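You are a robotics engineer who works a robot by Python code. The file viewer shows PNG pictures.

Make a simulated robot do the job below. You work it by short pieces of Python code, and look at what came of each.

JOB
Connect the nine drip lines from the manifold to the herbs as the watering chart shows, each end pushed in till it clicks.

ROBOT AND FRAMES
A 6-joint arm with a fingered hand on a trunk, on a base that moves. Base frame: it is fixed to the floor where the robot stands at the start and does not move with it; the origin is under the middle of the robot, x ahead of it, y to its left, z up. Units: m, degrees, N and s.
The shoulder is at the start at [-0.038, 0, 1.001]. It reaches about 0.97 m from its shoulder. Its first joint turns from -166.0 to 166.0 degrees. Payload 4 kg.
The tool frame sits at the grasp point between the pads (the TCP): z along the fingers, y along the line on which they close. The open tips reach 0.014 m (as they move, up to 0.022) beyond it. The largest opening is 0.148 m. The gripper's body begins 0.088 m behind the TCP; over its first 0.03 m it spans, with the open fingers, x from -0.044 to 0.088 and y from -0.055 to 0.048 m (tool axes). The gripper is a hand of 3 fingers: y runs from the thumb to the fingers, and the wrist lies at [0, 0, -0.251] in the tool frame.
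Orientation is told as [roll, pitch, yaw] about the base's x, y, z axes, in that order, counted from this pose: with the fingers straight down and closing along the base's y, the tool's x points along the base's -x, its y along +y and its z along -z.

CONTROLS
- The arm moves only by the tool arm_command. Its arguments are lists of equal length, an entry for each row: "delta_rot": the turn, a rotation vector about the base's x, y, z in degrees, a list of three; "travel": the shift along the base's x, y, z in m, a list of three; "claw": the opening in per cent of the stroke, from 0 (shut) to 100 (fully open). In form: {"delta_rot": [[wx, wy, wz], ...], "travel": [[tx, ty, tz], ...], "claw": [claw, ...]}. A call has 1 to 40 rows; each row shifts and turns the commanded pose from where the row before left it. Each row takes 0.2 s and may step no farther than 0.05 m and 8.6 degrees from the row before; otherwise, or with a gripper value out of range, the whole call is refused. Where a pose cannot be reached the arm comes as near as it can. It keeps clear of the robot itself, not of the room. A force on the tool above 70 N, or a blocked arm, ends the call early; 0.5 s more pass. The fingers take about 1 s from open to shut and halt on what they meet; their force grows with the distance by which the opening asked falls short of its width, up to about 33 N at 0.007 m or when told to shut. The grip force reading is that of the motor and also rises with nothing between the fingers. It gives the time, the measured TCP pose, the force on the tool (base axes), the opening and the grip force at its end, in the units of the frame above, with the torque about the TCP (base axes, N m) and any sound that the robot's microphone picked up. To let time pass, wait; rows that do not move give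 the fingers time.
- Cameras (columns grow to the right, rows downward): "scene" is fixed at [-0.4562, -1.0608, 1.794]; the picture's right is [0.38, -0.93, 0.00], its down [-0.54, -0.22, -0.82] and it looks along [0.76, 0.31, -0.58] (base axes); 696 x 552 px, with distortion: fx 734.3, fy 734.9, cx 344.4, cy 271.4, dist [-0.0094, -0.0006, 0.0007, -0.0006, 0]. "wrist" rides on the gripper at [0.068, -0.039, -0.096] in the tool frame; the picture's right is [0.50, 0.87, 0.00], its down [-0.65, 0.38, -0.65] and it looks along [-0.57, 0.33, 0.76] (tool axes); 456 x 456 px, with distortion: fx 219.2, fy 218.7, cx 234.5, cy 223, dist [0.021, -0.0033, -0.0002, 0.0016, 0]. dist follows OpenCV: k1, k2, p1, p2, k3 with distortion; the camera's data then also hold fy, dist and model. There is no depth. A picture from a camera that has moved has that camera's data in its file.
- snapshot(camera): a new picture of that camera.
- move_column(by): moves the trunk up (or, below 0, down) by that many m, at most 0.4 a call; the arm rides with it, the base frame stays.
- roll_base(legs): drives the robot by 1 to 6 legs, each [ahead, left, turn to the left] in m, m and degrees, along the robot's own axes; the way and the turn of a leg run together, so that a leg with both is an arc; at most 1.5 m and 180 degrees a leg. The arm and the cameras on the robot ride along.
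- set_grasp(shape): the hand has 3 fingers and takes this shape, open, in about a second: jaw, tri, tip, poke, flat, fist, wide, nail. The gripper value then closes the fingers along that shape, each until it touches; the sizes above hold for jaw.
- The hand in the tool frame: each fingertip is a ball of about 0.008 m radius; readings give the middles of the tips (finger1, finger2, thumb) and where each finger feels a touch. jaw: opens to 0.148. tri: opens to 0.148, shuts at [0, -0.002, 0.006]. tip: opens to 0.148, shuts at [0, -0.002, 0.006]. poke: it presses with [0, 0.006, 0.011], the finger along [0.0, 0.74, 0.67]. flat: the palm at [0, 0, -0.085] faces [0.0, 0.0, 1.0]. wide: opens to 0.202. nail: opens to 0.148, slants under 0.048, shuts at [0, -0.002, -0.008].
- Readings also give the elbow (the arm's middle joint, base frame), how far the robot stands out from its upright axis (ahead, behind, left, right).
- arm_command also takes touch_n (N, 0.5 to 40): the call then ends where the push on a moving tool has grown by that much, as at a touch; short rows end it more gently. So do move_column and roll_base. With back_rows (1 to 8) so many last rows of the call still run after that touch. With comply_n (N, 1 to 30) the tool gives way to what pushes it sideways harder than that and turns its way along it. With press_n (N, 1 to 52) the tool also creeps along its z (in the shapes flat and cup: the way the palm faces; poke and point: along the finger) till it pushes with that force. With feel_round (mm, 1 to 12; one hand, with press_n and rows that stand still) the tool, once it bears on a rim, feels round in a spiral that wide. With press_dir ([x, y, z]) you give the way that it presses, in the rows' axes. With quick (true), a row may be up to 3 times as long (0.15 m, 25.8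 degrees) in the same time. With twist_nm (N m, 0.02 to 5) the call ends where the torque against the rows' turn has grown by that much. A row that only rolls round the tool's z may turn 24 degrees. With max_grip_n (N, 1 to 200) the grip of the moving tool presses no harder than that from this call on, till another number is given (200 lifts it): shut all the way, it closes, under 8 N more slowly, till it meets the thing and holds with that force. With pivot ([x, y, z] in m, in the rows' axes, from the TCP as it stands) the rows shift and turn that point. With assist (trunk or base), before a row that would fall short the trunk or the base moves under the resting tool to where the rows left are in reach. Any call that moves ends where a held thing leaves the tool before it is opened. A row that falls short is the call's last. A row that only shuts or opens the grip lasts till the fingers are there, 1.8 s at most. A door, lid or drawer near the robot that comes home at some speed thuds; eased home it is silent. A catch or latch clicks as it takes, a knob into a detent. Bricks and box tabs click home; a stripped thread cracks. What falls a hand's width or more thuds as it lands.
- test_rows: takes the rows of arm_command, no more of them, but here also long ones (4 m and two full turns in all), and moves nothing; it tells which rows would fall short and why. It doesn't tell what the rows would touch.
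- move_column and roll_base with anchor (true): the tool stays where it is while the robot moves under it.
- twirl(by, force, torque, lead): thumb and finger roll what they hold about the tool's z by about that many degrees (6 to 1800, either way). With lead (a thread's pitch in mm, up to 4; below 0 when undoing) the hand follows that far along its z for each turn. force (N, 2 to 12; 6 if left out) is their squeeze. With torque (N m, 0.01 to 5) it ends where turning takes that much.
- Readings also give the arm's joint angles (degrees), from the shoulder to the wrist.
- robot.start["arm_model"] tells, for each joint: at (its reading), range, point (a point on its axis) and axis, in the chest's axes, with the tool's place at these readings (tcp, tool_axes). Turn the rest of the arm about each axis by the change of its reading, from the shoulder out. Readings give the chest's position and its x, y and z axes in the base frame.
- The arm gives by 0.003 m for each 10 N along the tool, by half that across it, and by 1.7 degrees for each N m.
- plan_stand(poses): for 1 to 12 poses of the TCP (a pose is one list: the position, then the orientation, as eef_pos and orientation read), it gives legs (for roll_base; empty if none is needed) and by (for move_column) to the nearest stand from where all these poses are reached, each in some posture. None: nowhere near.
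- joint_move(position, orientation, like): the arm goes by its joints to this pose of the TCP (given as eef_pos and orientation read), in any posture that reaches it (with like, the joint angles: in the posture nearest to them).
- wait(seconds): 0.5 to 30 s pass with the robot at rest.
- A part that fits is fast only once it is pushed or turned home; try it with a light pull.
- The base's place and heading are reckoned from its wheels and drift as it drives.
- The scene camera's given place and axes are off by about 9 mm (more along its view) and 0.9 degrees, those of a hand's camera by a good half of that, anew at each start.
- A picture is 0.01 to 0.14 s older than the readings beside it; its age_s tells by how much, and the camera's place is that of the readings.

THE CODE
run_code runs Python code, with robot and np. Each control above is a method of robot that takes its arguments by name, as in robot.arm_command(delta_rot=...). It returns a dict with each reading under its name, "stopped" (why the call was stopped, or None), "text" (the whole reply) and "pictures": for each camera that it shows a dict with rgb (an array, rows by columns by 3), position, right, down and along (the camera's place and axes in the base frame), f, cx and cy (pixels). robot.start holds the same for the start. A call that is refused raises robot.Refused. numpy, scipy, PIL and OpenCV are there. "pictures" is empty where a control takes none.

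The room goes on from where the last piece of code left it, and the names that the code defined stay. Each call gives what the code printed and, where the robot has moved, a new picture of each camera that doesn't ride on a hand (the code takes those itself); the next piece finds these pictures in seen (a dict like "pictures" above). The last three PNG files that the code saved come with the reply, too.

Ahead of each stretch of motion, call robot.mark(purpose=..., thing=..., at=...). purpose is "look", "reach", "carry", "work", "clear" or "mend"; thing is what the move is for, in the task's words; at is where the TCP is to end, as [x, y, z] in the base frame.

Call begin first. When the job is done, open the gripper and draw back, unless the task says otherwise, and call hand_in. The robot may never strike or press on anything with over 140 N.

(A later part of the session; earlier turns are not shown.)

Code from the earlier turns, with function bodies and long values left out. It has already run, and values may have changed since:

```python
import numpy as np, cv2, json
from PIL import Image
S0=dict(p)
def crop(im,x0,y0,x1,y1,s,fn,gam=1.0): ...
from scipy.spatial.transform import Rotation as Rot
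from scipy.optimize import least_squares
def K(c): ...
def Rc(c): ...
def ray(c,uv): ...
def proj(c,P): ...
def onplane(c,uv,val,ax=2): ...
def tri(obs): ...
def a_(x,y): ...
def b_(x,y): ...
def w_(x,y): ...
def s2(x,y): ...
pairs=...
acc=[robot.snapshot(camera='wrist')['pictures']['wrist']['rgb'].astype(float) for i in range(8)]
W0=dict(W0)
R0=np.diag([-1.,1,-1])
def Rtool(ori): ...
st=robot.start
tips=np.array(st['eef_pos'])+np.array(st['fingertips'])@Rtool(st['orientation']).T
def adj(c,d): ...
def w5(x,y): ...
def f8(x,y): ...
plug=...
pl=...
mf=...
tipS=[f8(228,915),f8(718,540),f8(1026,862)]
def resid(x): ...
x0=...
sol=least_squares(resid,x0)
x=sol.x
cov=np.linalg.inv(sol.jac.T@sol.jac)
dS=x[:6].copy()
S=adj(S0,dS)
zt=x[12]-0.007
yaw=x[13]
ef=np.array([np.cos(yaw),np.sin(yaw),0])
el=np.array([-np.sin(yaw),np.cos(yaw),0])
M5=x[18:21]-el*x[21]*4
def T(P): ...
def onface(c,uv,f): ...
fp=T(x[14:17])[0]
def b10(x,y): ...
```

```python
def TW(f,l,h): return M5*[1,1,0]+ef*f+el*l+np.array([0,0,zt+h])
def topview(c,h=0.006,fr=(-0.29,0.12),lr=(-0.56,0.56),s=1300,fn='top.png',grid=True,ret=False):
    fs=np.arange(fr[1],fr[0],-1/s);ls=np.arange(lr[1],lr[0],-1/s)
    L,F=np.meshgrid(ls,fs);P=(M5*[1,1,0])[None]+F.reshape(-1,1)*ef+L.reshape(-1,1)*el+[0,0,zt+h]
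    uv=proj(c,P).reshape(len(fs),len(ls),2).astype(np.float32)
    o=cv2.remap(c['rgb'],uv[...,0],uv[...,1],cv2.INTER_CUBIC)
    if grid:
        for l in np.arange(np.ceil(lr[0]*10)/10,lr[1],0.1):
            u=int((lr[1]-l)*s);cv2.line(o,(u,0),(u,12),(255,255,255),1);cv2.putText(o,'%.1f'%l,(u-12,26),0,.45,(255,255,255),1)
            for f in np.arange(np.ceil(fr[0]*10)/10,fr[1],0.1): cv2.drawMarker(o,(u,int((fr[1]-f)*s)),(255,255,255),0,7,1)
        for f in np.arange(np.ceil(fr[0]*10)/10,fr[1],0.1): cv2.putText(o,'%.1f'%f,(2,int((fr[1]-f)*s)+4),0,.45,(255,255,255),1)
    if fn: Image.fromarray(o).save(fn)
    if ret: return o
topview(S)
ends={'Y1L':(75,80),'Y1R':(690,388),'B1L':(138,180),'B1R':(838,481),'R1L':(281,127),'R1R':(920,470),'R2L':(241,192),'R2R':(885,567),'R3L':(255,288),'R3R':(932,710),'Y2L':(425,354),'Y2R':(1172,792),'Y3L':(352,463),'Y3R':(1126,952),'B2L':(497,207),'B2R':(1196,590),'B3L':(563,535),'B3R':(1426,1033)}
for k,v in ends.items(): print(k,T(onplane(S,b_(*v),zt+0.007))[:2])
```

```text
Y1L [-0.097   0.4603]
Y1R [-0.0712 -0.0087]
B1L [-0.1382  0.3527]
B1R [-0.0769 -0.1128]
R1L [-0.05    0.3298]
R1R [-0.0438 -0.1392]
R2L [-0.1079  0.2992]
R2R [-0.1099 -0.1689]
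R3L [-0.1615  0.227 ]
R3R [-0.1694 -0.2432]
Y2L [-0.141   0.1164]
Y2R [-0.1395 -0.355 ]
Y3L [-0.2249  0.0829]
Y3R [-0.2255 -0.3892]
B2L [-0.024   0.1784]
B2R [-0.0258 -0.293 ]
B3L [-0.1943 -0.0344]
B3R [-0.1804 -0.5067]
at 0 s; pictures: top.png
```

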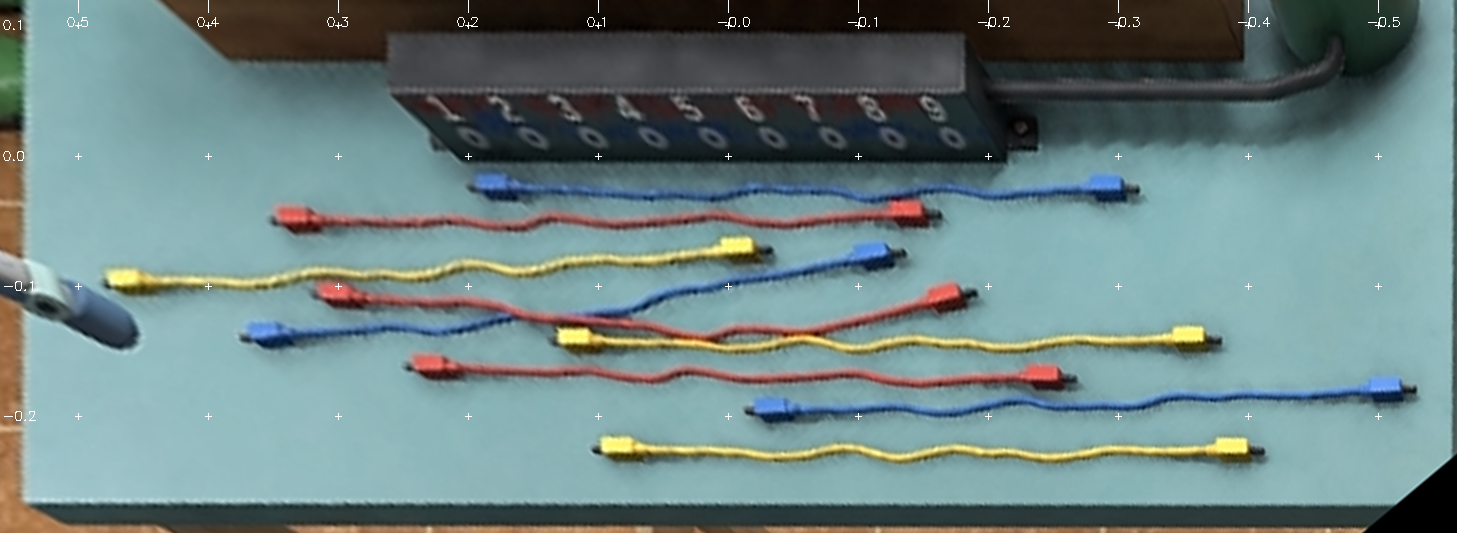

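```python
AM=robot.start['arm_model']
q0=np.array(AM['at']);pts=np.array(AM['point']);axs=np.array(AM['axis']);rng=np.array(AM['range'])
tcp0=np.array(AM['tcp']);TA=np.array(AM['tool_axes']).T
def fk(q,chest):
    cp,cR=chest
    R=np.eye(3);t=np.zeros(3);J=[]
    for i in range(7):
        J.append(cp+cR@(R@pts[i]+t))
        if i==2: continue
        Ri=Rot.from_rotvec(axs[i]/np.linalg.norm(axs[i])*np.radians(q[i]-q0[i])).as_matrix()
        t=R@(pts[i]-Ri@pts[i])+t;R=R@Ri
    return cp+cR@(R@tcp0+t),cR@R@TA,J
ch0=(np.array(st['chest position']),np.array(st['chest axes']).T)
print(fk(q0,ch0)[:2])
idx=[0,1,3,4,5,6]
def ik(P,R,chest,qi):
    def f(v):
        q=np.zeros(7);q[idx]=v;p,r,_=fk(q,chest)
        return np.r_[(p-P)*3,Rot.from_matrix(r@R.T).as_rotvec()]
    s=least_squares(f,np.array(qi,float)[idx],method='lm');q=np.zeros(7);q[idx]=s.x;return q,np.linalg.norm(s.fun)
UP=np.array([0,0,1.])
def Rgrip(F,th,C='f1'):
    F=np.array(F,float);F=F/np.linalg.norm(F);U=UP-F*(F@UP);U/=np.linalg.norm(U);t=np.radians(th)
    z=np.sin(t)*F-np.cos(t)*U;u=np.cos(t)*F+np.sin(t)*U;p=np.cross(z,u)
    a={'f1':np.radians(30),'th':np.radians(-90),'f2':np.radians(150)}[C]
    ut=np.array([np.cos(a),np.sin(a),0]);pt=np.cross([0,0,1],ut)
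    return np.c_[u,p,z]@np.c_[ut,pt,[0,0,1]].T
def Fdir(a): a=np.radians(a); return ef*np.cos(a)+el*np.sin(a)
def chestat(fs,ls,z,pitch):
    R=Rot.from_euler('ZY',[np.degrees(yaw),pitch],degrees=True).as_matrix()
    p=TW(fs,ls,0);p[2]=z;return (p-R@[0.03,0,0],R)
for C in('f1','th'):
  for fs in(-0.60,):
    ch=chestat(fs,0,1.16,3)
    print(C,fs)
    qm,e=ik(TW(-.02,0,.03),Rgrip(ef,48,C),ch,[0,40,0,110,0,-30,0]);print('m5',qm.round(),e)
    for n,(f,l,h,a) in {'m1':(-.02,.18,.03,0),'m9':(-.02,-.18,.03,0),'p5':(.035,0,.11,0),'p3':(.035,.17,.11,0),'p2':(.035,.255,.11,0),'p1':(.035,.34,.11,0),'p9':(.035,-.34,.11,0),'Y1L':(-.097,.46,.01,90),'R1R':(-.044,-.139,.01,-90),'Y3L':(-.225,.083,.01,90),'Y3R':(-.225,-.389,.01,-90),'B3L':(-.19,-.03,.01,90),'B2R':(-.026,-.293,.01,-90),'R1L':(-.05,.33,.01,90)}.items():
        q=qm.copy()
        for s in np.linspace(0,1,8)[1:]:
            q,e=ik(TW(-.02+(f+.02)*s,l*s,.03+(h-.03)*s),Rgrip(Fdir(a*s),48,C),ch,q)
        print(n,q.round(),round(e,4))
```

```text
(array([ 0.2885, -0.3561,  1.1692]), array([[-1.    , -0.0001,  0.0005],
       [-0.0001,  1.    ,  0.    ],
       [-0.0005,  0.    , -1.    ]]))
f1 -0.6
m5 [ -0.  54.   0. 119.   0. -45.  60.] 9.203970374802119e-16
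m1 [-24.  56.   0. 112.  30. -40.  52.] 0.0
m9 [ 24.  56.   0. 112. -29. -40.  68.] 0.0
p5 [ -0.  45.   0. 114.   0. -29.  60.] 0.0
p3 [-21.  47.   0. 107.  35. -28.  41.] 0.0
p2 [-29.  50.   0.  99.  55. -28.  28.] 0.0
p1 [-37.  55.   0.  88.  76. -29.  11.] 0.0
p9 [ 37.  55.   0.  88. -76. -29. 109.] 0.0
Y1L [-28.  68.   0.  79. -94. -40. 103.] 0.0
R1R [ -5.  66.   0.  83. 116. -56.  26.] 0.0
Y3L [  15.   57.    0.  119. -106.  -49.   61.] 0.0
Y3R [ 28.  59.   0. 112.  68. -44.  52.] 0.0
B3L [  27.   60.    0.  104. -125.  -56.   73.] 0.0
B2R [ 10.  69.   0.  76. 109. -50.  17.] 0.0
R1L [ -14.   67.    0.   80. -104.  -47.  100.] 0.0
th -0.6
m5 [ -0.  54.   0. 119.   0. -45. 180.] 1.742995091579878e-15
m1 [-24.  56.   0. 112.  30. -40. 172.] 0.0
m9 [ 24.  56.   0. 112. -29. -40. 188.] 0.0
p5 [ -0.  45.   0. 114.   0. -29. 180.] 0.0
p3 [-21.  47.   0. 107.  35. -28. 161.] 0.0
p2 [-29.  50.   0.  99.  55. -28. 148.] 0.0
p1 [-37.  55.   0.  88.  76. -29. 131.] 0.0
p9 [ 37.  55.   0.  88. -76. -29. 229.] 0.0
Y1L [-28.  68.   0.  79. -94. -40. 223.] 0.0
R1R [ -5.  66.   0.  83. 116. -56. 146.] 0.0
Y3L [  15.   57.    0.  119. -106.  -49.  181.] 0.0
Y3R [ 28.  59.   0. 112.  68. -44. 172.] 0.0
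B3L [  27.   60.    0.  104. -125.  -56.  193.] 0.0
B2R [ 10.  69.   0.  76. 109. -50. 137.] 0.0
R1L [ -14.   67.    0.   80. -104.  -47.  220.] 0.0
at 0 s; pictures: none, as the robot has not moved
```

```python
LOG=[]
def show(r,keys=('time','eef_pos','orientation','ft_force','moment','opening','gripper_force','joint angles','stopped')):
    print({k:r.get(k) for k in keys})
goal=TW(-0.595,0,0)[:2];th=yaw
leg=Rot.from_euler('z',-th/2).as_matrix()[:2,:2]@goal/(np.sin(th/2)/(th/2))
print(goal,leg)
robot.mark(purpose='reach',thing='blue drip line',at=list(TW(-0.30,-0.36,0.54)))
r=robot.roll_base(legs=[[float(leg[0]),float(leg[1]),float(np.degrees(th))]]);print(r['text'])
r=robot.move_column(by=0.15);print(r['text'])
```

```text
[ 0.1253 -0.4024] [ 0.1859 -0.3801]
time: 3.9
eef_pos: [0.2897, -0.8247, 1.1709]
orientation: [0.1, 0.0, -17.6]
ft_force: [0.2, -0.5, 0.2]
moment: [0.02, 0.02, 0.03]
opening: 0.1481
gripper_force: 0.0
shape: jaw
fingertips: [[0.0711, 0.0409, 0.006], [-0.0719, 0.0404, 0.0058], [-0.0001, -0.0822, 0.0061]]
joint angles: [56.4, 9.6, 0.0, 67.6, 9.5, 96.3, -144.9]
elbow: [0.1817, -0.5044, 1.3485]
trunk travel left (down, up): [-0.15, 0.167]
robot x, y, heading: [0.1234, -0.3987, -17.6]
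stands out: [0.371, 0.316, 0.365, 0.448]
chest position: [0.0583, -0.3758, 1.0071]
chest axes: [[0.9348, -0.2963, -0.1958], [0.302, 0.9533, -0.0004], [0.1868, -0.0587, 0.9806]]
time: 6.3
eef_pos: [0.2888, -0.8249, 1.3194]
orientation: [0.1, 0.0, -17.6]
ft_force: [-0.6, 0.7, -1.1]
moment: [0.0, -0.02, -0.02]
opening: 0.1481
gripper_force: 0.1
shape: jaw
fingertips: [[0.0711, 0.0409, 0.006], [-0.0719, 0.0404, 0.0058], [-0.0001, -0.0822, 0.0061]]
joint angles: [53.9, 10.4, 0.0, 71.9, 4.6, 94.4, -143.4]
elbow: [0.1779, -0.5034, 1.5087]
trunk travel left (down, up): [-0.3, 0.017]
robot x, y, heading: [0.1233, -0.399, -17.6]
stands out: [0.369, 0.26, 0.364, 0.448]
chest position: [0.0794, -0.3835, 1.1558]
chest axes: [[0.9487, -0.3006, -0.0975], [0.3021, 0.9533, 0.0001], [0.093, -0.0295, 0.9952]]
at 6 s; pictures: scene
```

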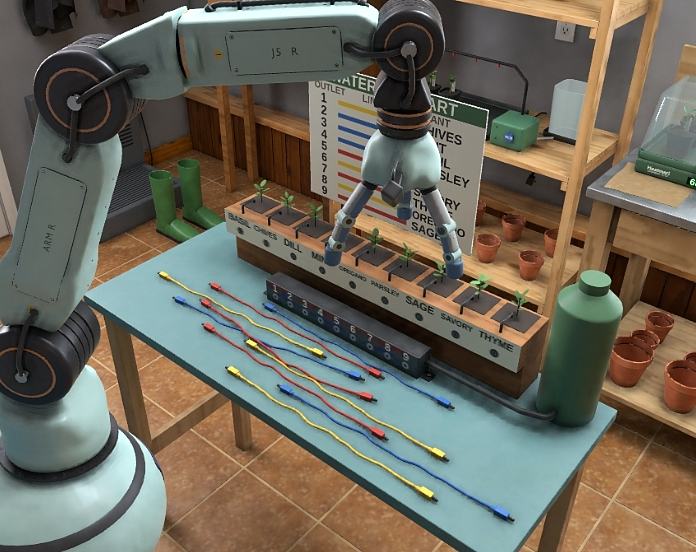

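```python
def avg(cam,n=6):
    ps=[robot.snapshot(camera=cam)['pictures'][cam] for i in range(n)]
    c=dict(ps[-1]);c['rgb']=np.mean([p['rgb'].astype(float) for p in ps],axis=0).round().astype(np.uint8);return c
VIEWS={}
def look(name,r,n=5,scene=True):
    v={'r':{k:r[k] for k in r if k not in('pictures',)},'w':avg('wrist',n)}
    if scene: v['s']=avg('scene',n)
    VIEWS[name]=v;return v
v=look('stand',r)
crop(v['w']['rgb'],0,0,456,456,3,'w.png',0.8)
crop(v['s']['rgb'],310,130,480,300,7,'a.png',0.8)
ch=(np.array(r['chest position']),np.array(r['chest axes']).T)
print(T(ch[0]+ch[1]@[.03,0,0]))
def ori(R): return [float(a) for a in Rot.from_matrix(R@R0.T).as_euler('xyz',degrees=True)]
qm,e=ik(TW(-.02,0,.03),Rgrip(ef,47),ch,[0,40,0,110,0,-30,60]);print(qm.round(),e)
Ph=TW(-0.10,-0.28,0.19);Rh=Rgrip(Fdir(-78),47)
qh,e=ik(Ph,Rh,ch,[10,60,0,80,100,-50,20]);print(qh.round(),e,ori(Rh))
qa=np.array(r['joint angles'])
for s in np.linspace(0,1,11):
    p,R,J=fk(qa+(qh-qa)*s,ch);print(T(p),R[:,2].round(2))
```

```text
[-0.6146  0.0041  0.362 ]
[  0.  50.   0. 117.  -1. -40.  60.] 1.1249471642847706e-15
[ 12.  34.   0. 107. 101. -42.  12.] 1.385088866324124e-15 [28.19951313269835, 39.29926049335296, 124.7352429403732]
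[-0.3121 -0.3534  0.529 ] [ 0.  0. -1.]
[-0.2235 -0.3473  0.4917] [ 0.21 -0.05 -0.98]
[-0.1417 -0.3333  0.4638] [ 0.4  -0.1  -0.91]
[-0.0715 -0.3183  0.4419] [ 0.55 -0.15 -0.82]
[-0.0162 -0.3072  0.4207] [ 0.65 -0.22 -0.73]
[ 0.0215 -0.302   0.3951] [ 0.68 -0.33 -0.66]
[ 0.0398 -0.3016  0.3615] [ 0.65 -0.44 -0.62]
[ 0.0369 -0.3028  0.3196] [ 0.55 -0.56 -0.62]
[ 0.0117 -0.3017  0.2726] [ 0.39 -0.65 -0.65]
[-0.035  -0.2948  0.2268] [ 0.18 -0.71 -0.68]
[-0.1  -0.28  0.19] [-0.07 -0.73 -0.68]
at 6 s; pictures: w.png, a.png
```

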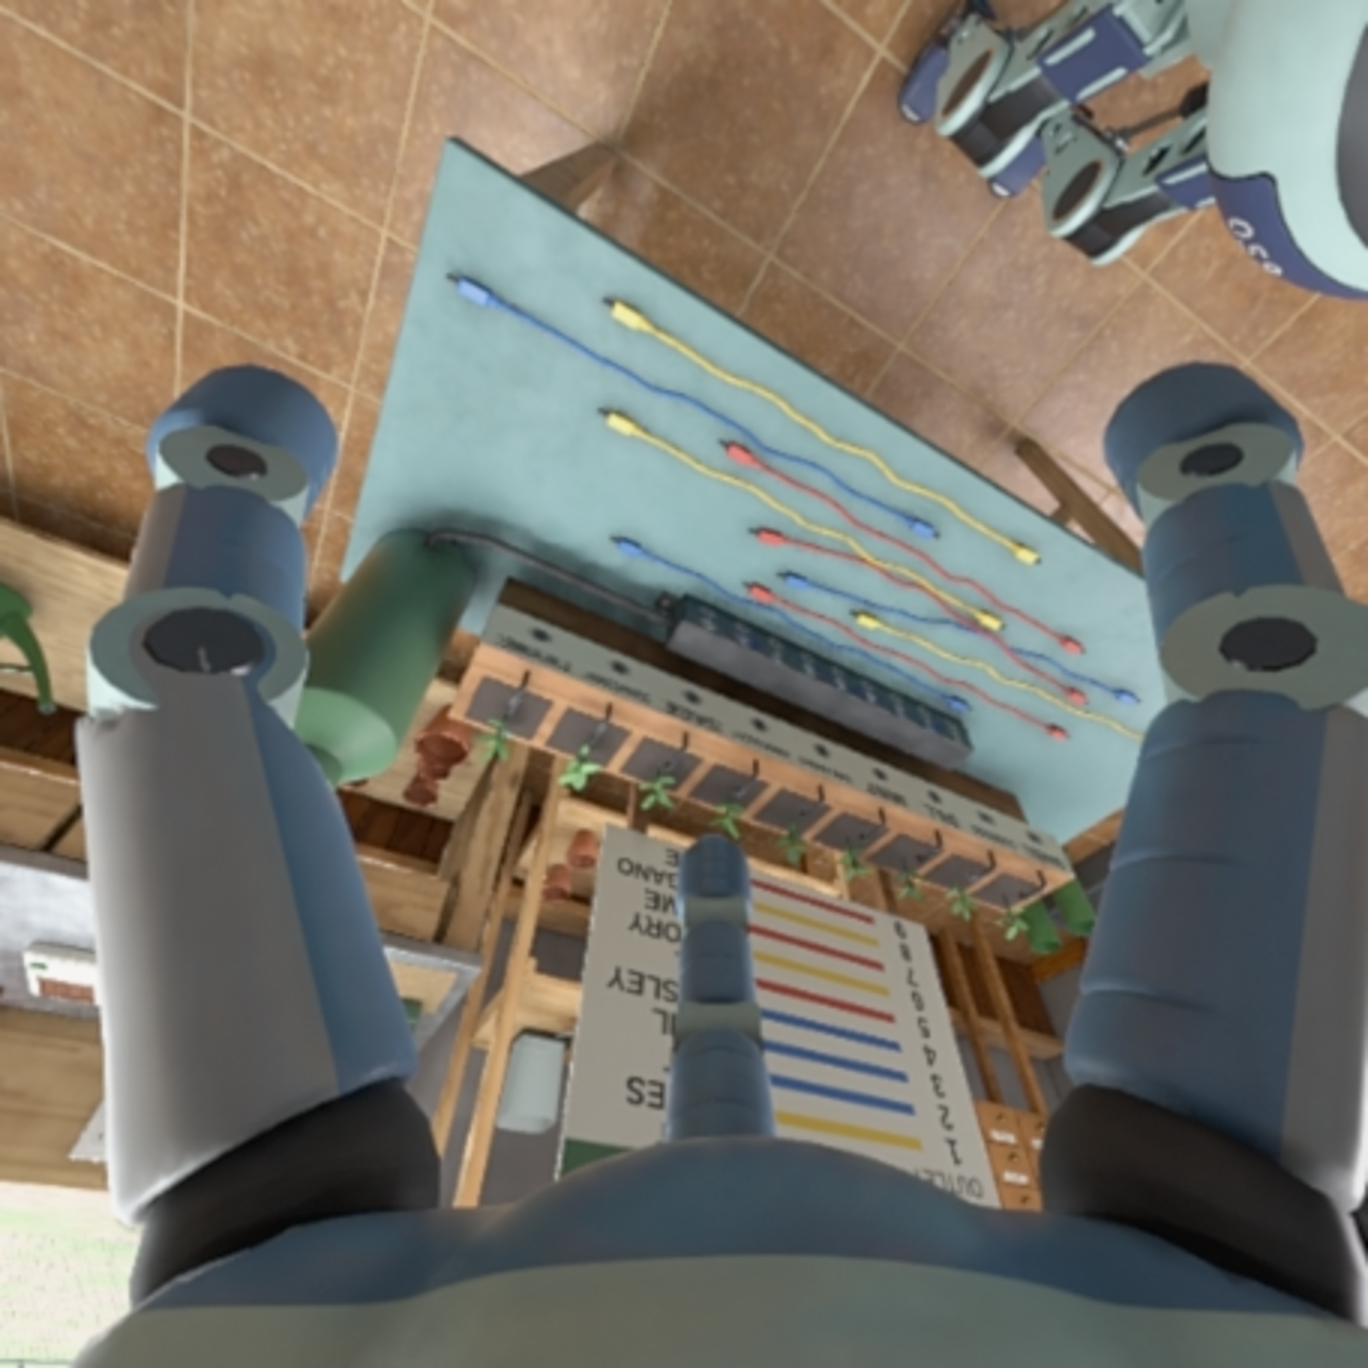

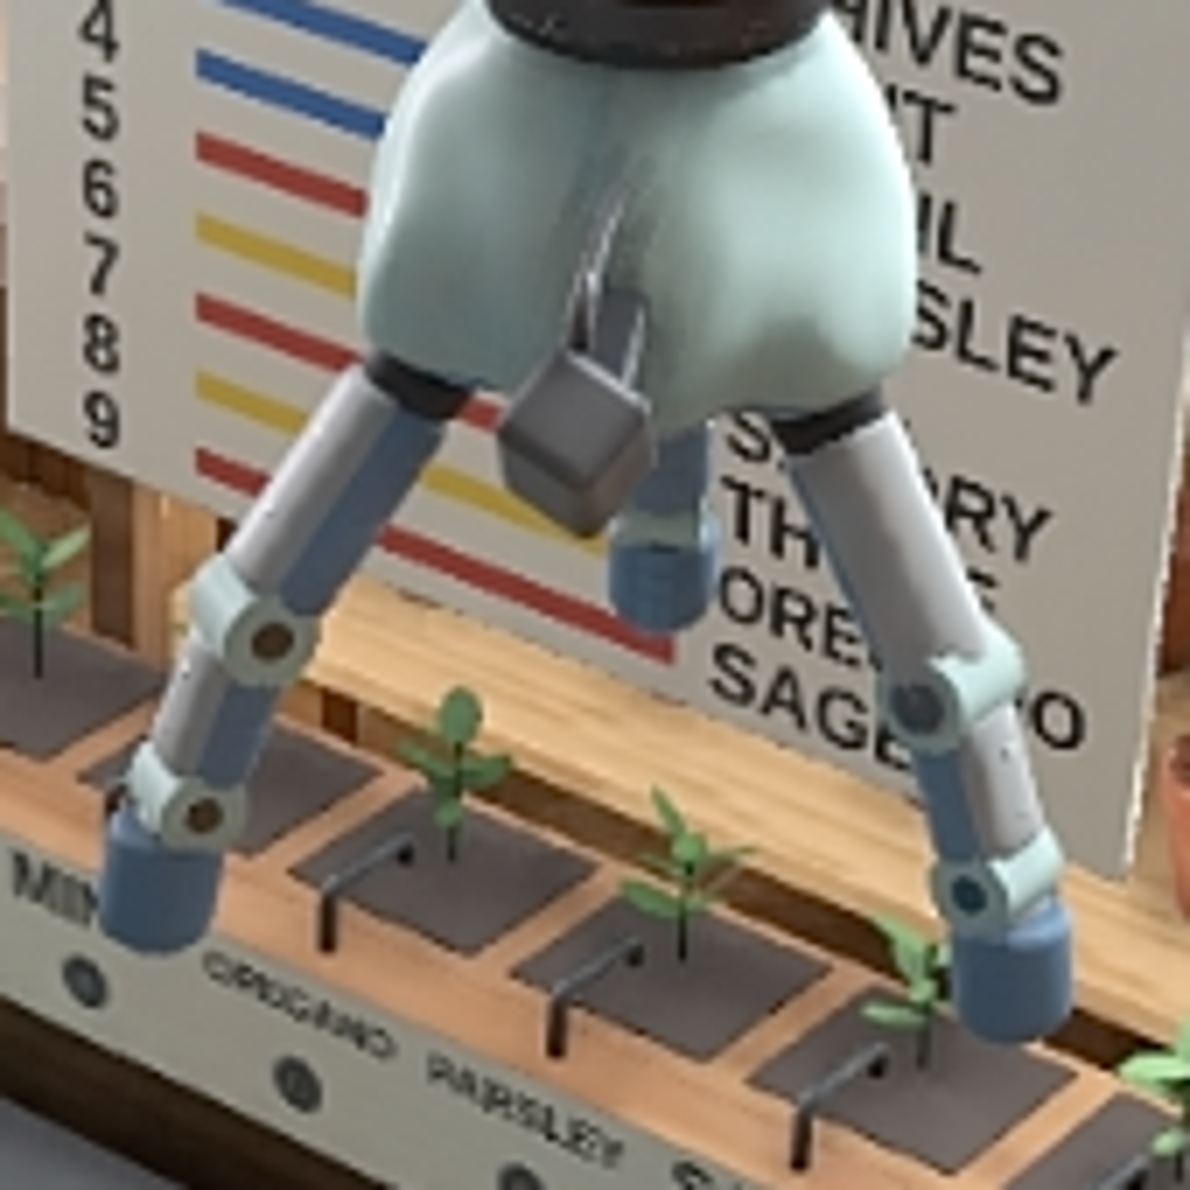

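```python
Ph=TW(-0.17,-0.26,0.23);Rh=Rgrip(Fdir(-78),47)
qh,e=ik(Ph,Rh,ch,[10,60,0,80,100,-50,20]);print(qh.round(),e,ori(Rh))
ft=np.array(r['fingertips'])
for s in np.linspace(0,1,11):
    p,R,J=fk(qa+(qh-qa)*s,ch);tt=np.array([T(p+R@t) for t in ft]);print(T(p),tt[:,0].max().round(3),tt[:,1].min().round(3),tt[:,2].min().round(3))
robot.mark(purpose='reach',thing='blue drip line',at=list(Ph))
r=robot.joint_move(position=[float(a) for a in Ph],orientation=ori(Rh),like=[float(a) for a in qh]);print(r['text'])
v=look('h0',r)
crop(v['w']['rgb'],0,0,456,456,3,'w.png',0.8)
Image.fromarray(v['s']['rgb']).resize((1392,1104),Image.BICUBIC).save('a.png')
```

```text
[ 12.  22.   0. 122.  99. -42.  16.] 9.776174299418678e-16 [28.19951313269835, 39.29926049335296, 124.7352429403732]
[-0.3121 -0.3534  0.529 ] -0.24 -0.436 0.523
[-0.2293 -0.3412  0.4928] -0.151 -0.421 0.475
[-0.1539 -0.3217  0.4659] -0.076 -0.393 0.442
[-0.0906 -0.3018  0.4451] -0.023 -0.355 0.404
[-0.0426 -0.2864  0.4254] 0.006 -0.342 0.369
[-0.0122 -0.2775  0.4021] 0.029 -0.353 0.337
[-0.0015 -0.2744  0.372 ] 0.056 -0.356 0.308
[-0.0121 -0.2744  0.3351] 0.05 -0.347 0.279
[-0.0447 -0.2739  0.2947] 0.01 -0.324 0.249
[-0.0985 -0.2698  0.2571] -0.055 -0.319 0.22
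[-0.17 -0.26  0.23] -0.105 -0.319 0.195
time: 9.9
eef_pos: [0.4507, -0.779, 1.0205]
orientation: [28.0, 39.2, 124.7]
ft_force: [0.4, -0.4, -0.5]
moment: [0.01, 0.07, 0.0]
opening: 0.1481
gripper_force: 0.0
shape: jaw
fingertips: [[0.0711, 0.0409, 0.006], [-0.0719, 0.0404, 0.0058], [-0.0001, -0.0822, 0.0061]]
joint angles: [12.1, 21.4, 0.0, 122.2, 98.8, -41.2, 15.7]
elbow: [0.2892, -0.4859, 1.4701]
trunk travel left (down, up): [-0.3, 0.017]
robot x, y, heading: [0.1235, -0.399, -17.6]
stands out: [0.512, 0.26, 0.364, 0.336]
chest position: [0.0797, -0.3841, 1.156]
chest axes: [[0.9486, -0.3006, -0.0987], [0.3021, 0.9533, -0.0001], [0.0941, -0.0297, 0.9951]]
at 10 s; pictures: scene, w.png, a.png
```

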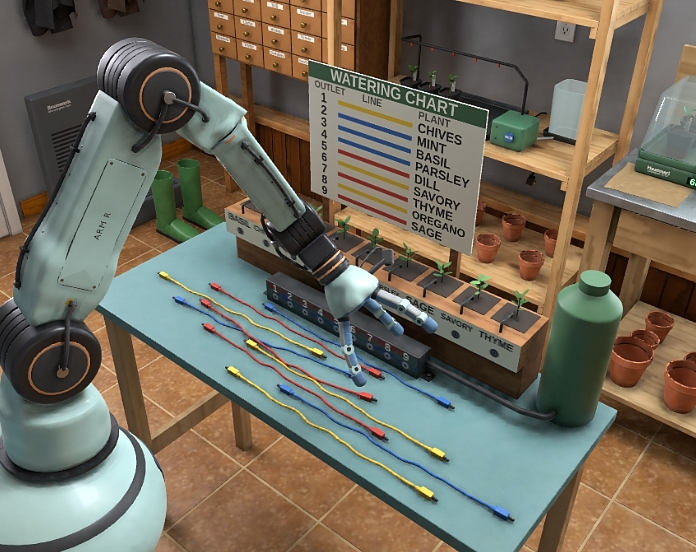

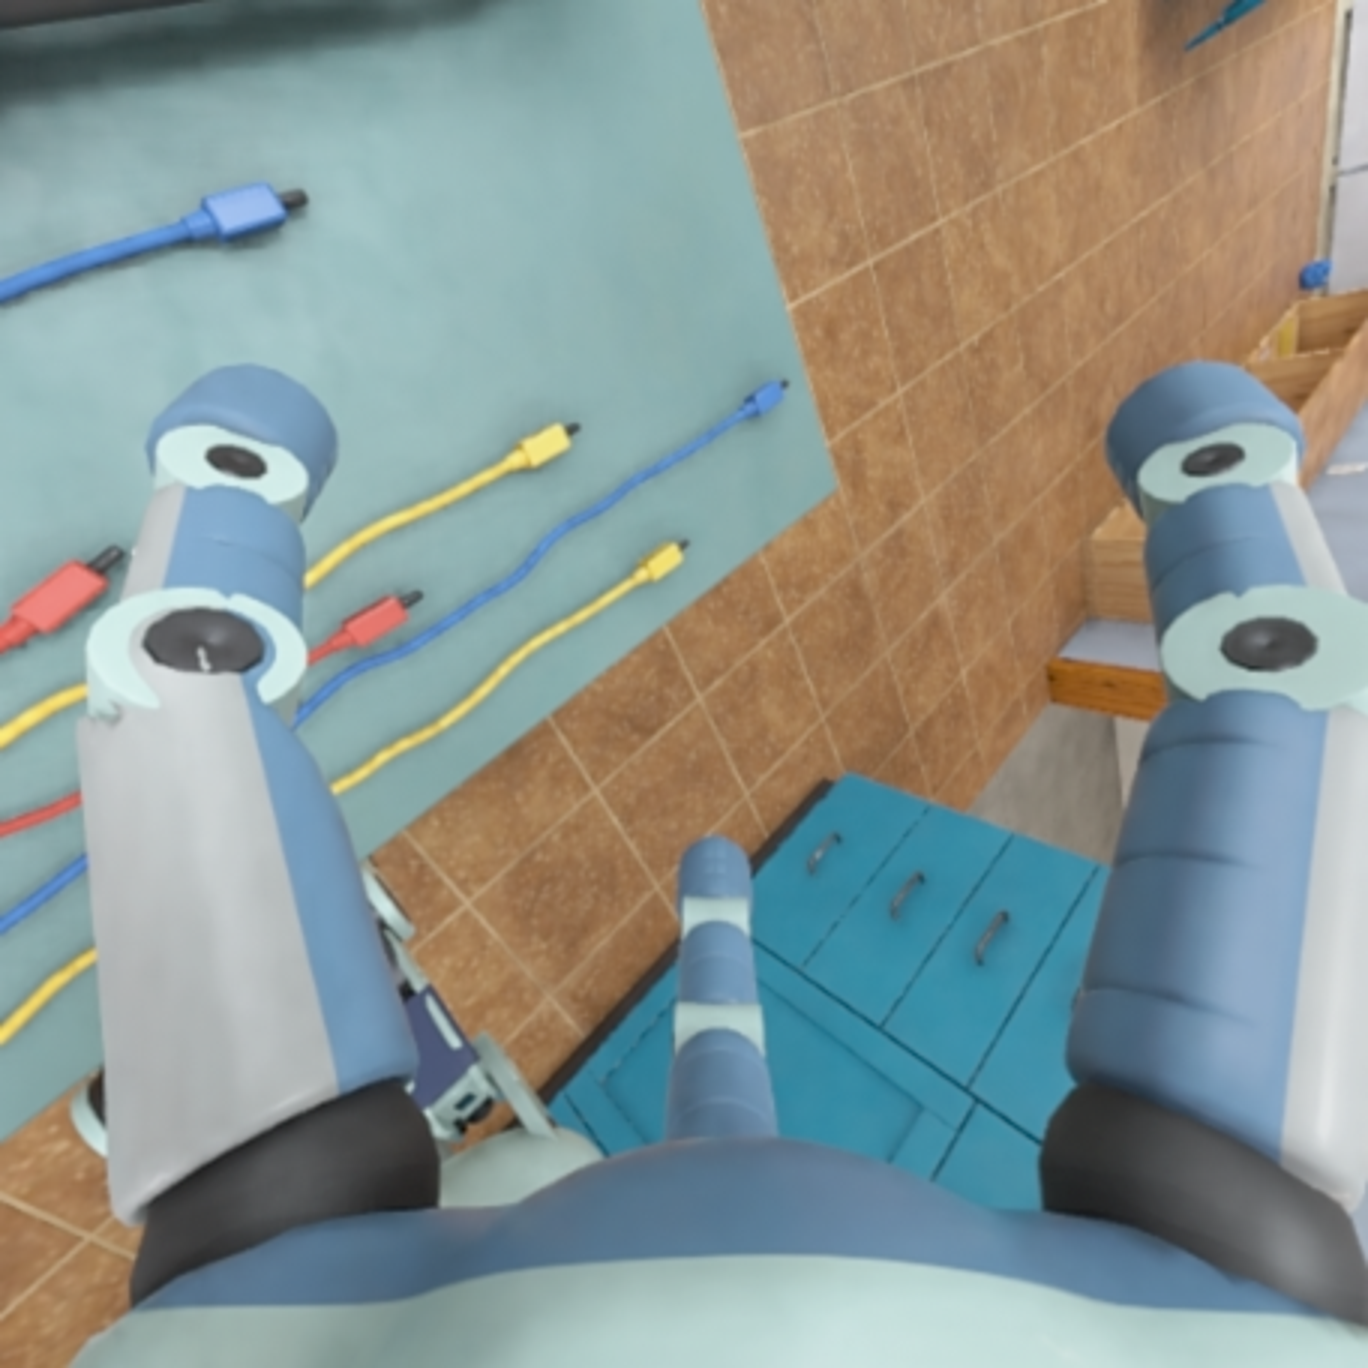

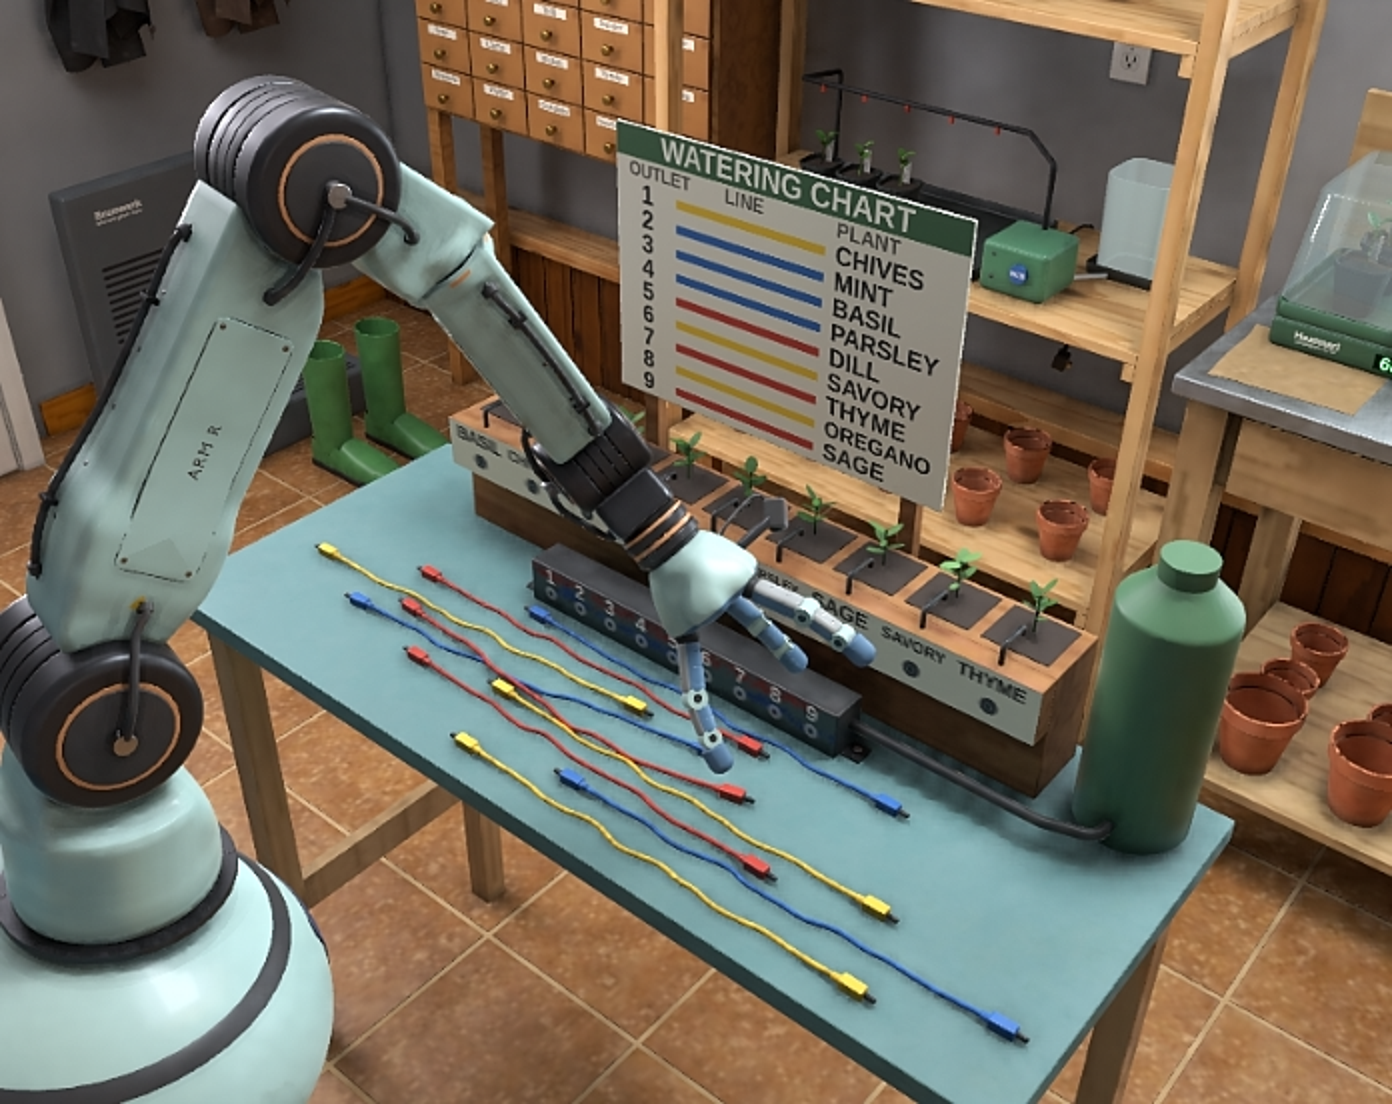

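```python
from scipy.spatial.transform import Slerp
from scipy.interpolate import PchipInterpolator
ST={'r':r,'claw':100.}
def pose(r=None):
    r=r or ST['r'];return np.array(r['eef_pos']),Rtool(r['orientation'])
def plan(wps,v=0.04,wv=7.5,start=None,ease=True,minrows=1):
    # wps: list of (P,R,claw); smooth curve through them, eased at both ends
    P0,Rs=start or pose();Ps=[P0]+[np.array(w[0],float) for w in wps];Rl=[Rs]
    cl=[ST['claw']]
    for w in wps: Rl.append(Rl[-1] if w[1] is None else w[1]);cl.append(cl[-1] if w[2] is None else w[2])
    rv=[Rot.from_matrix(R@Rs.T).as_rotvec() for R in Rl]
    d=[max(np.linalg.norm(Ps[i+1]-Ps[i])/v,np.degrees(Rot.from_matrix(Rl[i+1]@Rl[i].T).magnitude())/wv,1e-3) for i in range(len(wps))]
    s=np.r_[0,np.cumsum(d)]
    Pt=np.array([[p@ef,p@el,p[2]] for p in Ps]);B=np.c_[ef,el,UP]
    fP=PchipInterpolator(s,Pt);fR=PchipInterpolator(s,np.array(rv))
    u=np.linspace(0,s[-1],400);PP=fP(u)@B.T;RR=Rot.from_rotvec(fR(u))
    ds=np.maximum(np.linalg.norm(np.diff(PP,axis=0),axis=1)/v,np.degrees((RR[1:]*RR[:-1].inv()).magnitude())/wv)+1e-9
    a=np.r_[0,np.cumsum(ds)];Ltot=a[-1]
    n=max(minrows,int(np.ceil(Ltot+(1.2 if ease and Ltot>0.3 else 0))))
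    wgt=np.ones(n)
    if ease and n>=3: wgt[0]=.5;wgt[-1]=.3
    if ease and n>=6: wgt[-2]=.75
    while wgt.max()/wgt.sum()*Ltot>1.08: wgt=np.insert(wgt,len(wgt)//2,1.)
    uu=np.interp(np.r_[0,np.cumsum(wgt)]/wgt.sum()*Ltot,a,u)
    PP=fP(uu)@B.T;RR=Rot.from_rotvec(fR(uu))
    return dict(travel=np.diff(PP,axis=0).tolist(),delta_rot=np.degrees((RR[1:]*RR[:-1].inv()).as_rotvec()).tolist(),claw=[float(c) for c in np.interp(uu[1:],s,cl)])
def cmd(rows,**kw):
    r=robot.arm_command(**rows,**kw);ST['r']=r;ST['claw']=rows['claw'][-1];LOG.append({k:r[k] for k in r if k!='pictures'});return r
def go(wps,v=0.04,wv=7.5,ease=True,minrows=1,**kw):
    rows=plan(wps,v,wv,ease=ease,minrows=minrows)
    while len(rows['claw'])>40:
        r=cmd({k:a[:40] for k,a in rows.items()},**kw);rows={k:a[40:] for k,a in rows.items()}
        if r['stopped']: return r
    return cmd(rows,**kw)
P1=TW(-0.055,-0.275,0.085)
robot.mark(purpose='reach',thing='blue drip line',at=list(P1))
r=go([(P1,Rh,19)],v=0.03);print(r['text']);print(np.array(r['eef_pos'])-P1)
v=look('h1',r)
crop(v['w']['rgb'],0,0,456,456,3,'w.png',0.8)
crop(v['s']['rgb'],330,260,490,420,8,'a.png',0.8)
```

```text
time: 12.0
eef_pos: [0.5612, -0.8249, 0.8774]
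orientation: [28.4, 39.4, 124.8]
ft_force: [0.5, -0.8, -0.2]
moment: [-0.03, 0.02, 0.02]
opening: 0.0387
gripper_force: 6.1
shape: jaw
fingertips: [[0.0212, 0.0138, 0.0055], [-0.0211, 0.0118, 0.0058], [-0.0002, -0.0309, 0.0061]]
joint angles: [10.2, 50.3, 0.0, 95.2, 97.9, -42.4, 18.9]
elbow: [0.4025, -0.5471, 1.3326]
joints allow a turn about the tool's z of: [150.0, -190.0]
trunk travel left (down, up): [-0.3, 0.017]
robot x, y, heading: [0.1234, -0.399, -17.6]
stands out: [0.63, 0.26, 0.364, 0.31]
chest position: [0.0797, -0.3842, 1.156]
chest axes: [[0.9486, -0.3006, -0.0986], [0.302, 0.9533, 0.0], [0.094, -0.0298, 0.9951]]
[0.0037 0.0022 0.0015]
at 12 s; pictures: scene, w.png, a.png
```

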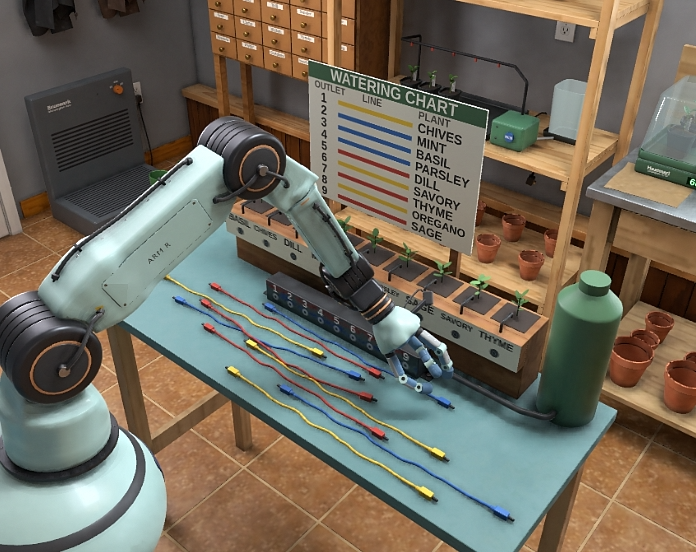

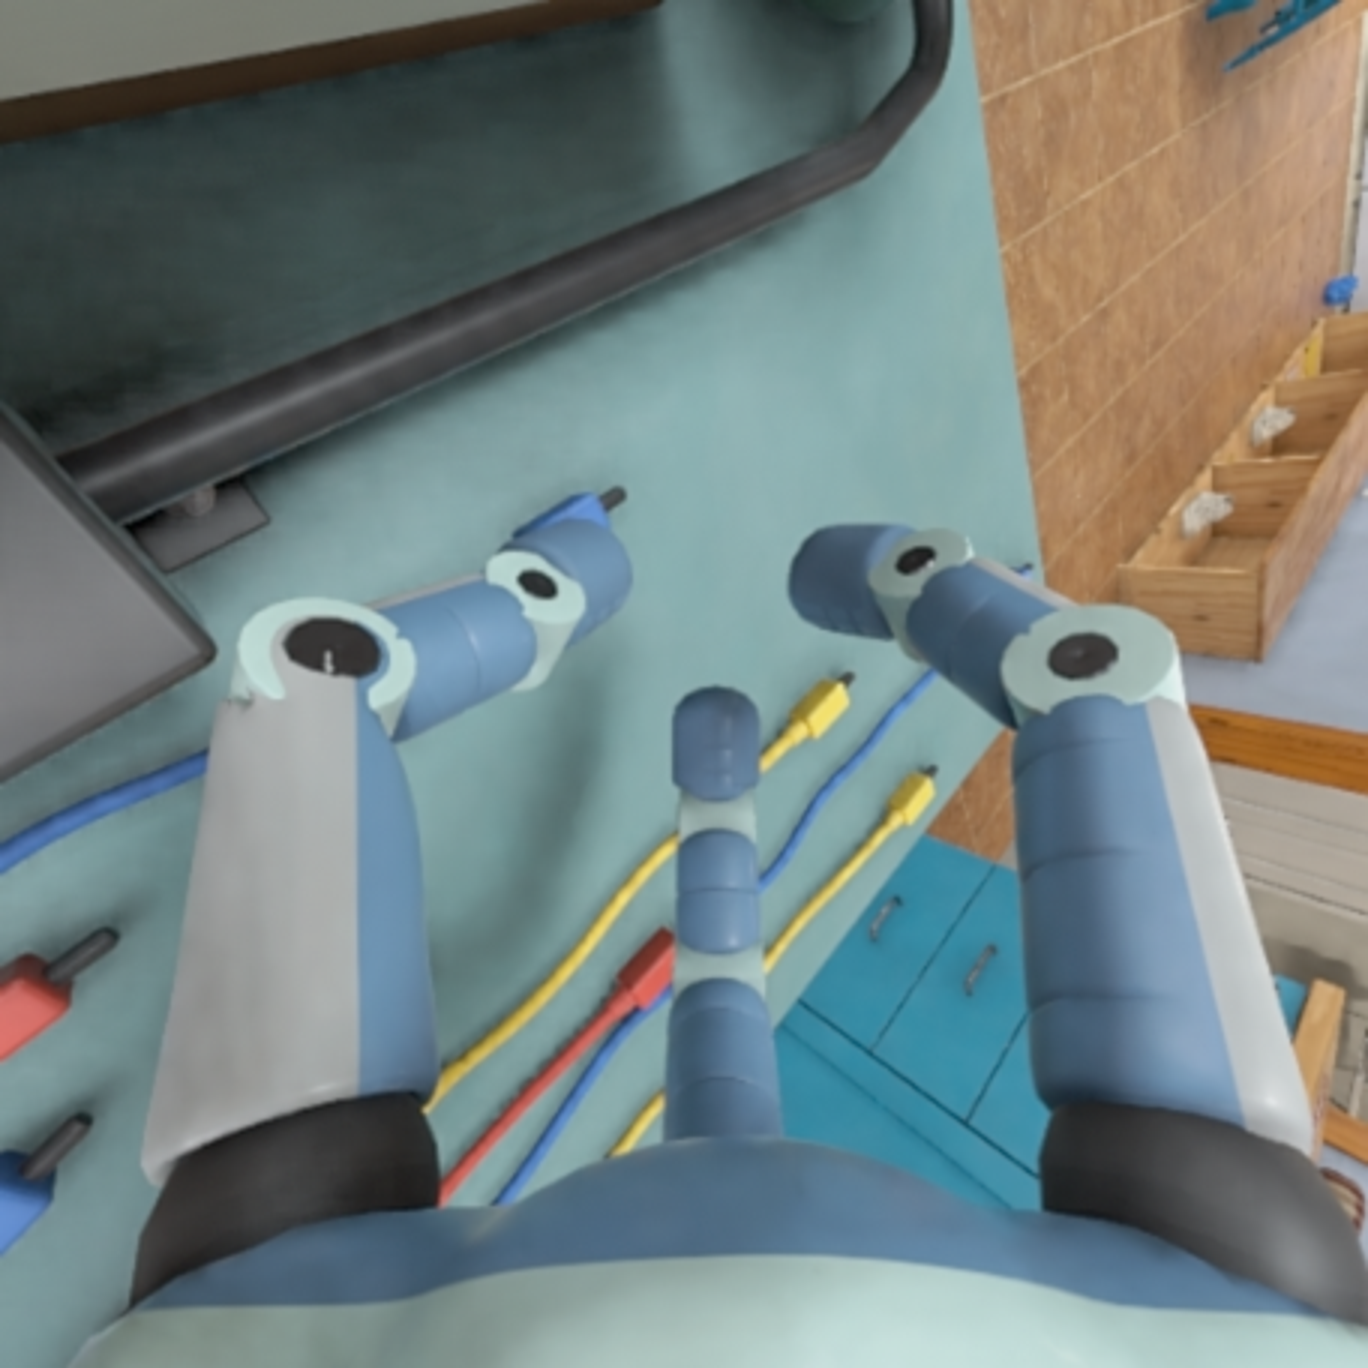

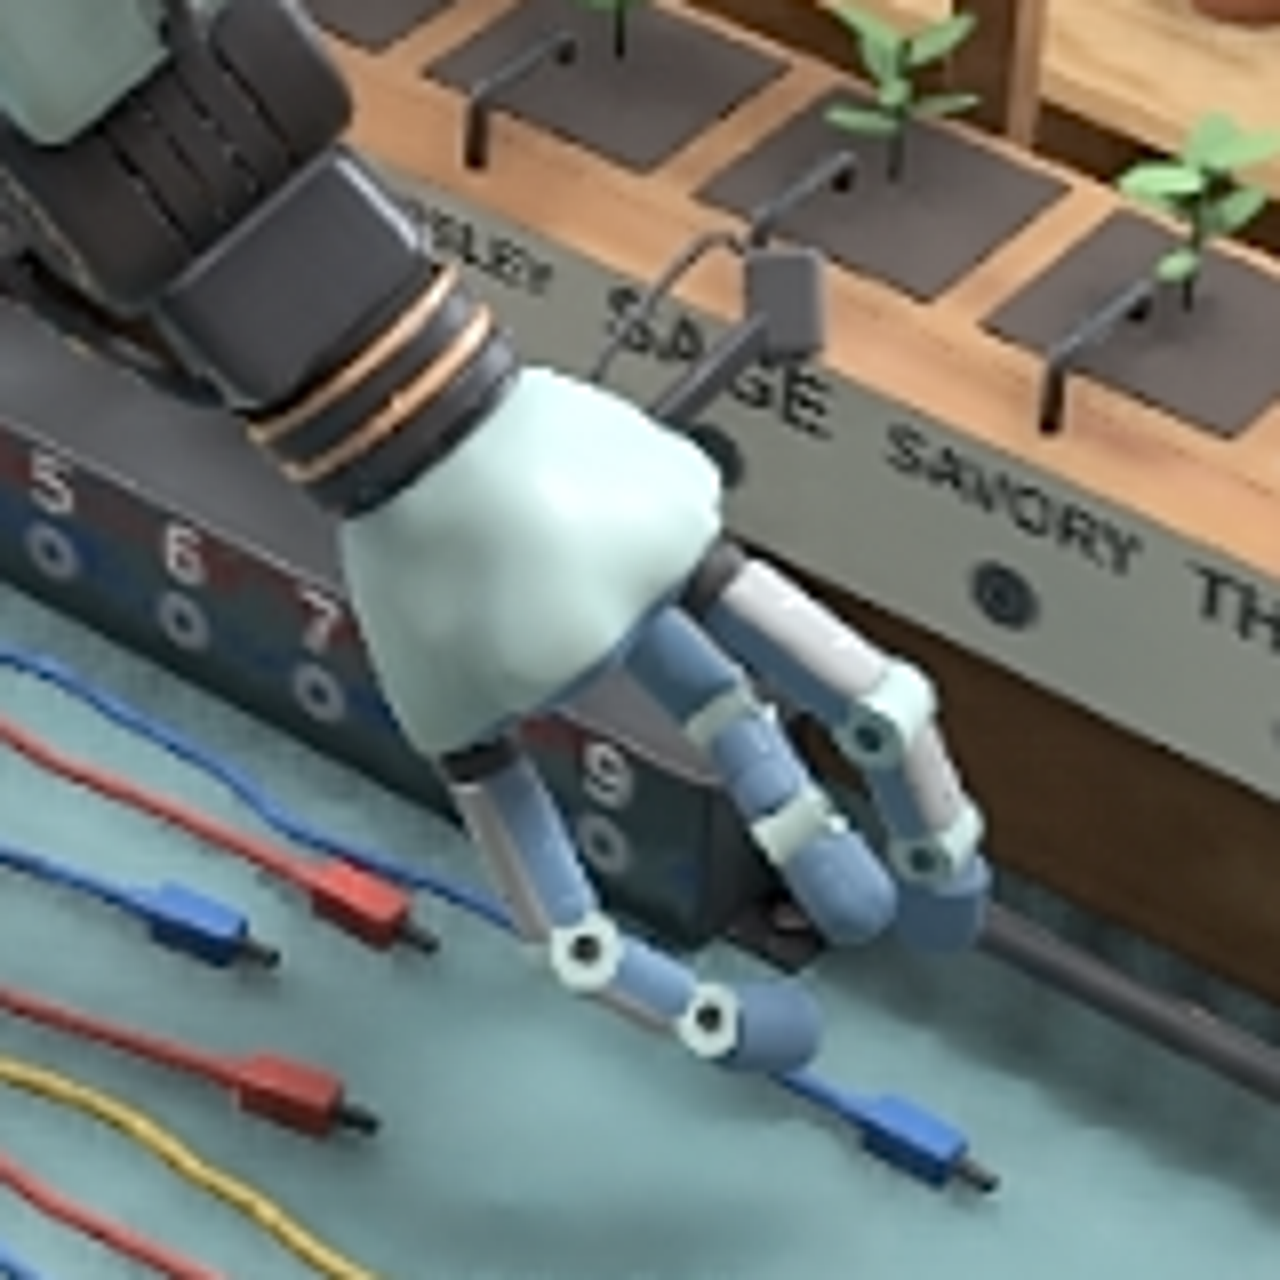

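```python
r=robot.wait(seconds=0.5);ST['r']=r;print(r['text'])
v=look('h1',r)
print(robot.snapshot(camera='wrist')['text'])
for k in('stand','h0','h1'):
    c=VIEWS[k]['w'];P,R=pose(VIEWS[k]['r'])
    print(k,R.T@(c['position']-P),(R.T@Rc(c)).T.ravel())
crop(v['w']['rgb'],40,140,420,400,4,'w.png',0.8)
```

```text
time: 12.6
eef_pos: [0.561, -0.8252, 0.8775]
orientation: [28.3, 39.4, 124.8]
ft_force: [0.1, 0.7, 0.1]
mean force: [-0.16, 0.18, -0.35]
moment: [0.02, -0.01, -0.01]
opening: 0.0265
gripper_force: 0.1
shape: jaw
fingertips: [[0.0141, 0.0082, 0.0033], [-0.0138, 0.0085, 0.0044], [-0.0003, -0.0196, 0.0057]]
joint angles: [10.3, 50.2, 0.0, 95.3, 97.7, -42.3, 19.0]
elbow: [0.4016, -0.5441, 1.33]
trunk travel left (down, up): [-0.3, 0.017]
robot x, y, heading: [0.1235, -0.399, -17.6]
stands out: [0.63, 0.26, 0.364, 0.305]
chest position: [0.0798, -0.3842, 1.156]
chest axes: [[0.9486, -0.3006, -0.0987], [0.3021, 0.9533, 0.0], [0.0941, -0.0298, 0.9951]]
taken
stand [ 0.0685 -0.0379 -0.0963] [ 0.4999  0.8661  0.0012 -0.6555  0.3792 -0.6531 -0.5661  0.3257  0.7573]
h0 [ 0.0686 -0.0409 -0.0973] [ 0.4996  0.8663  0.0003 -0.6562  0.3786 -0.6527 -0.5655  0.3259  0.7576]
h1 [ 0.0677 -0.0395 -0.0969] [ 0.4988  0.8667 -0.     -0.6555  0.3773 -0.6542 -0.567   0.3264  0.7563]
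at 13 s; pictures: scene, w.png
```

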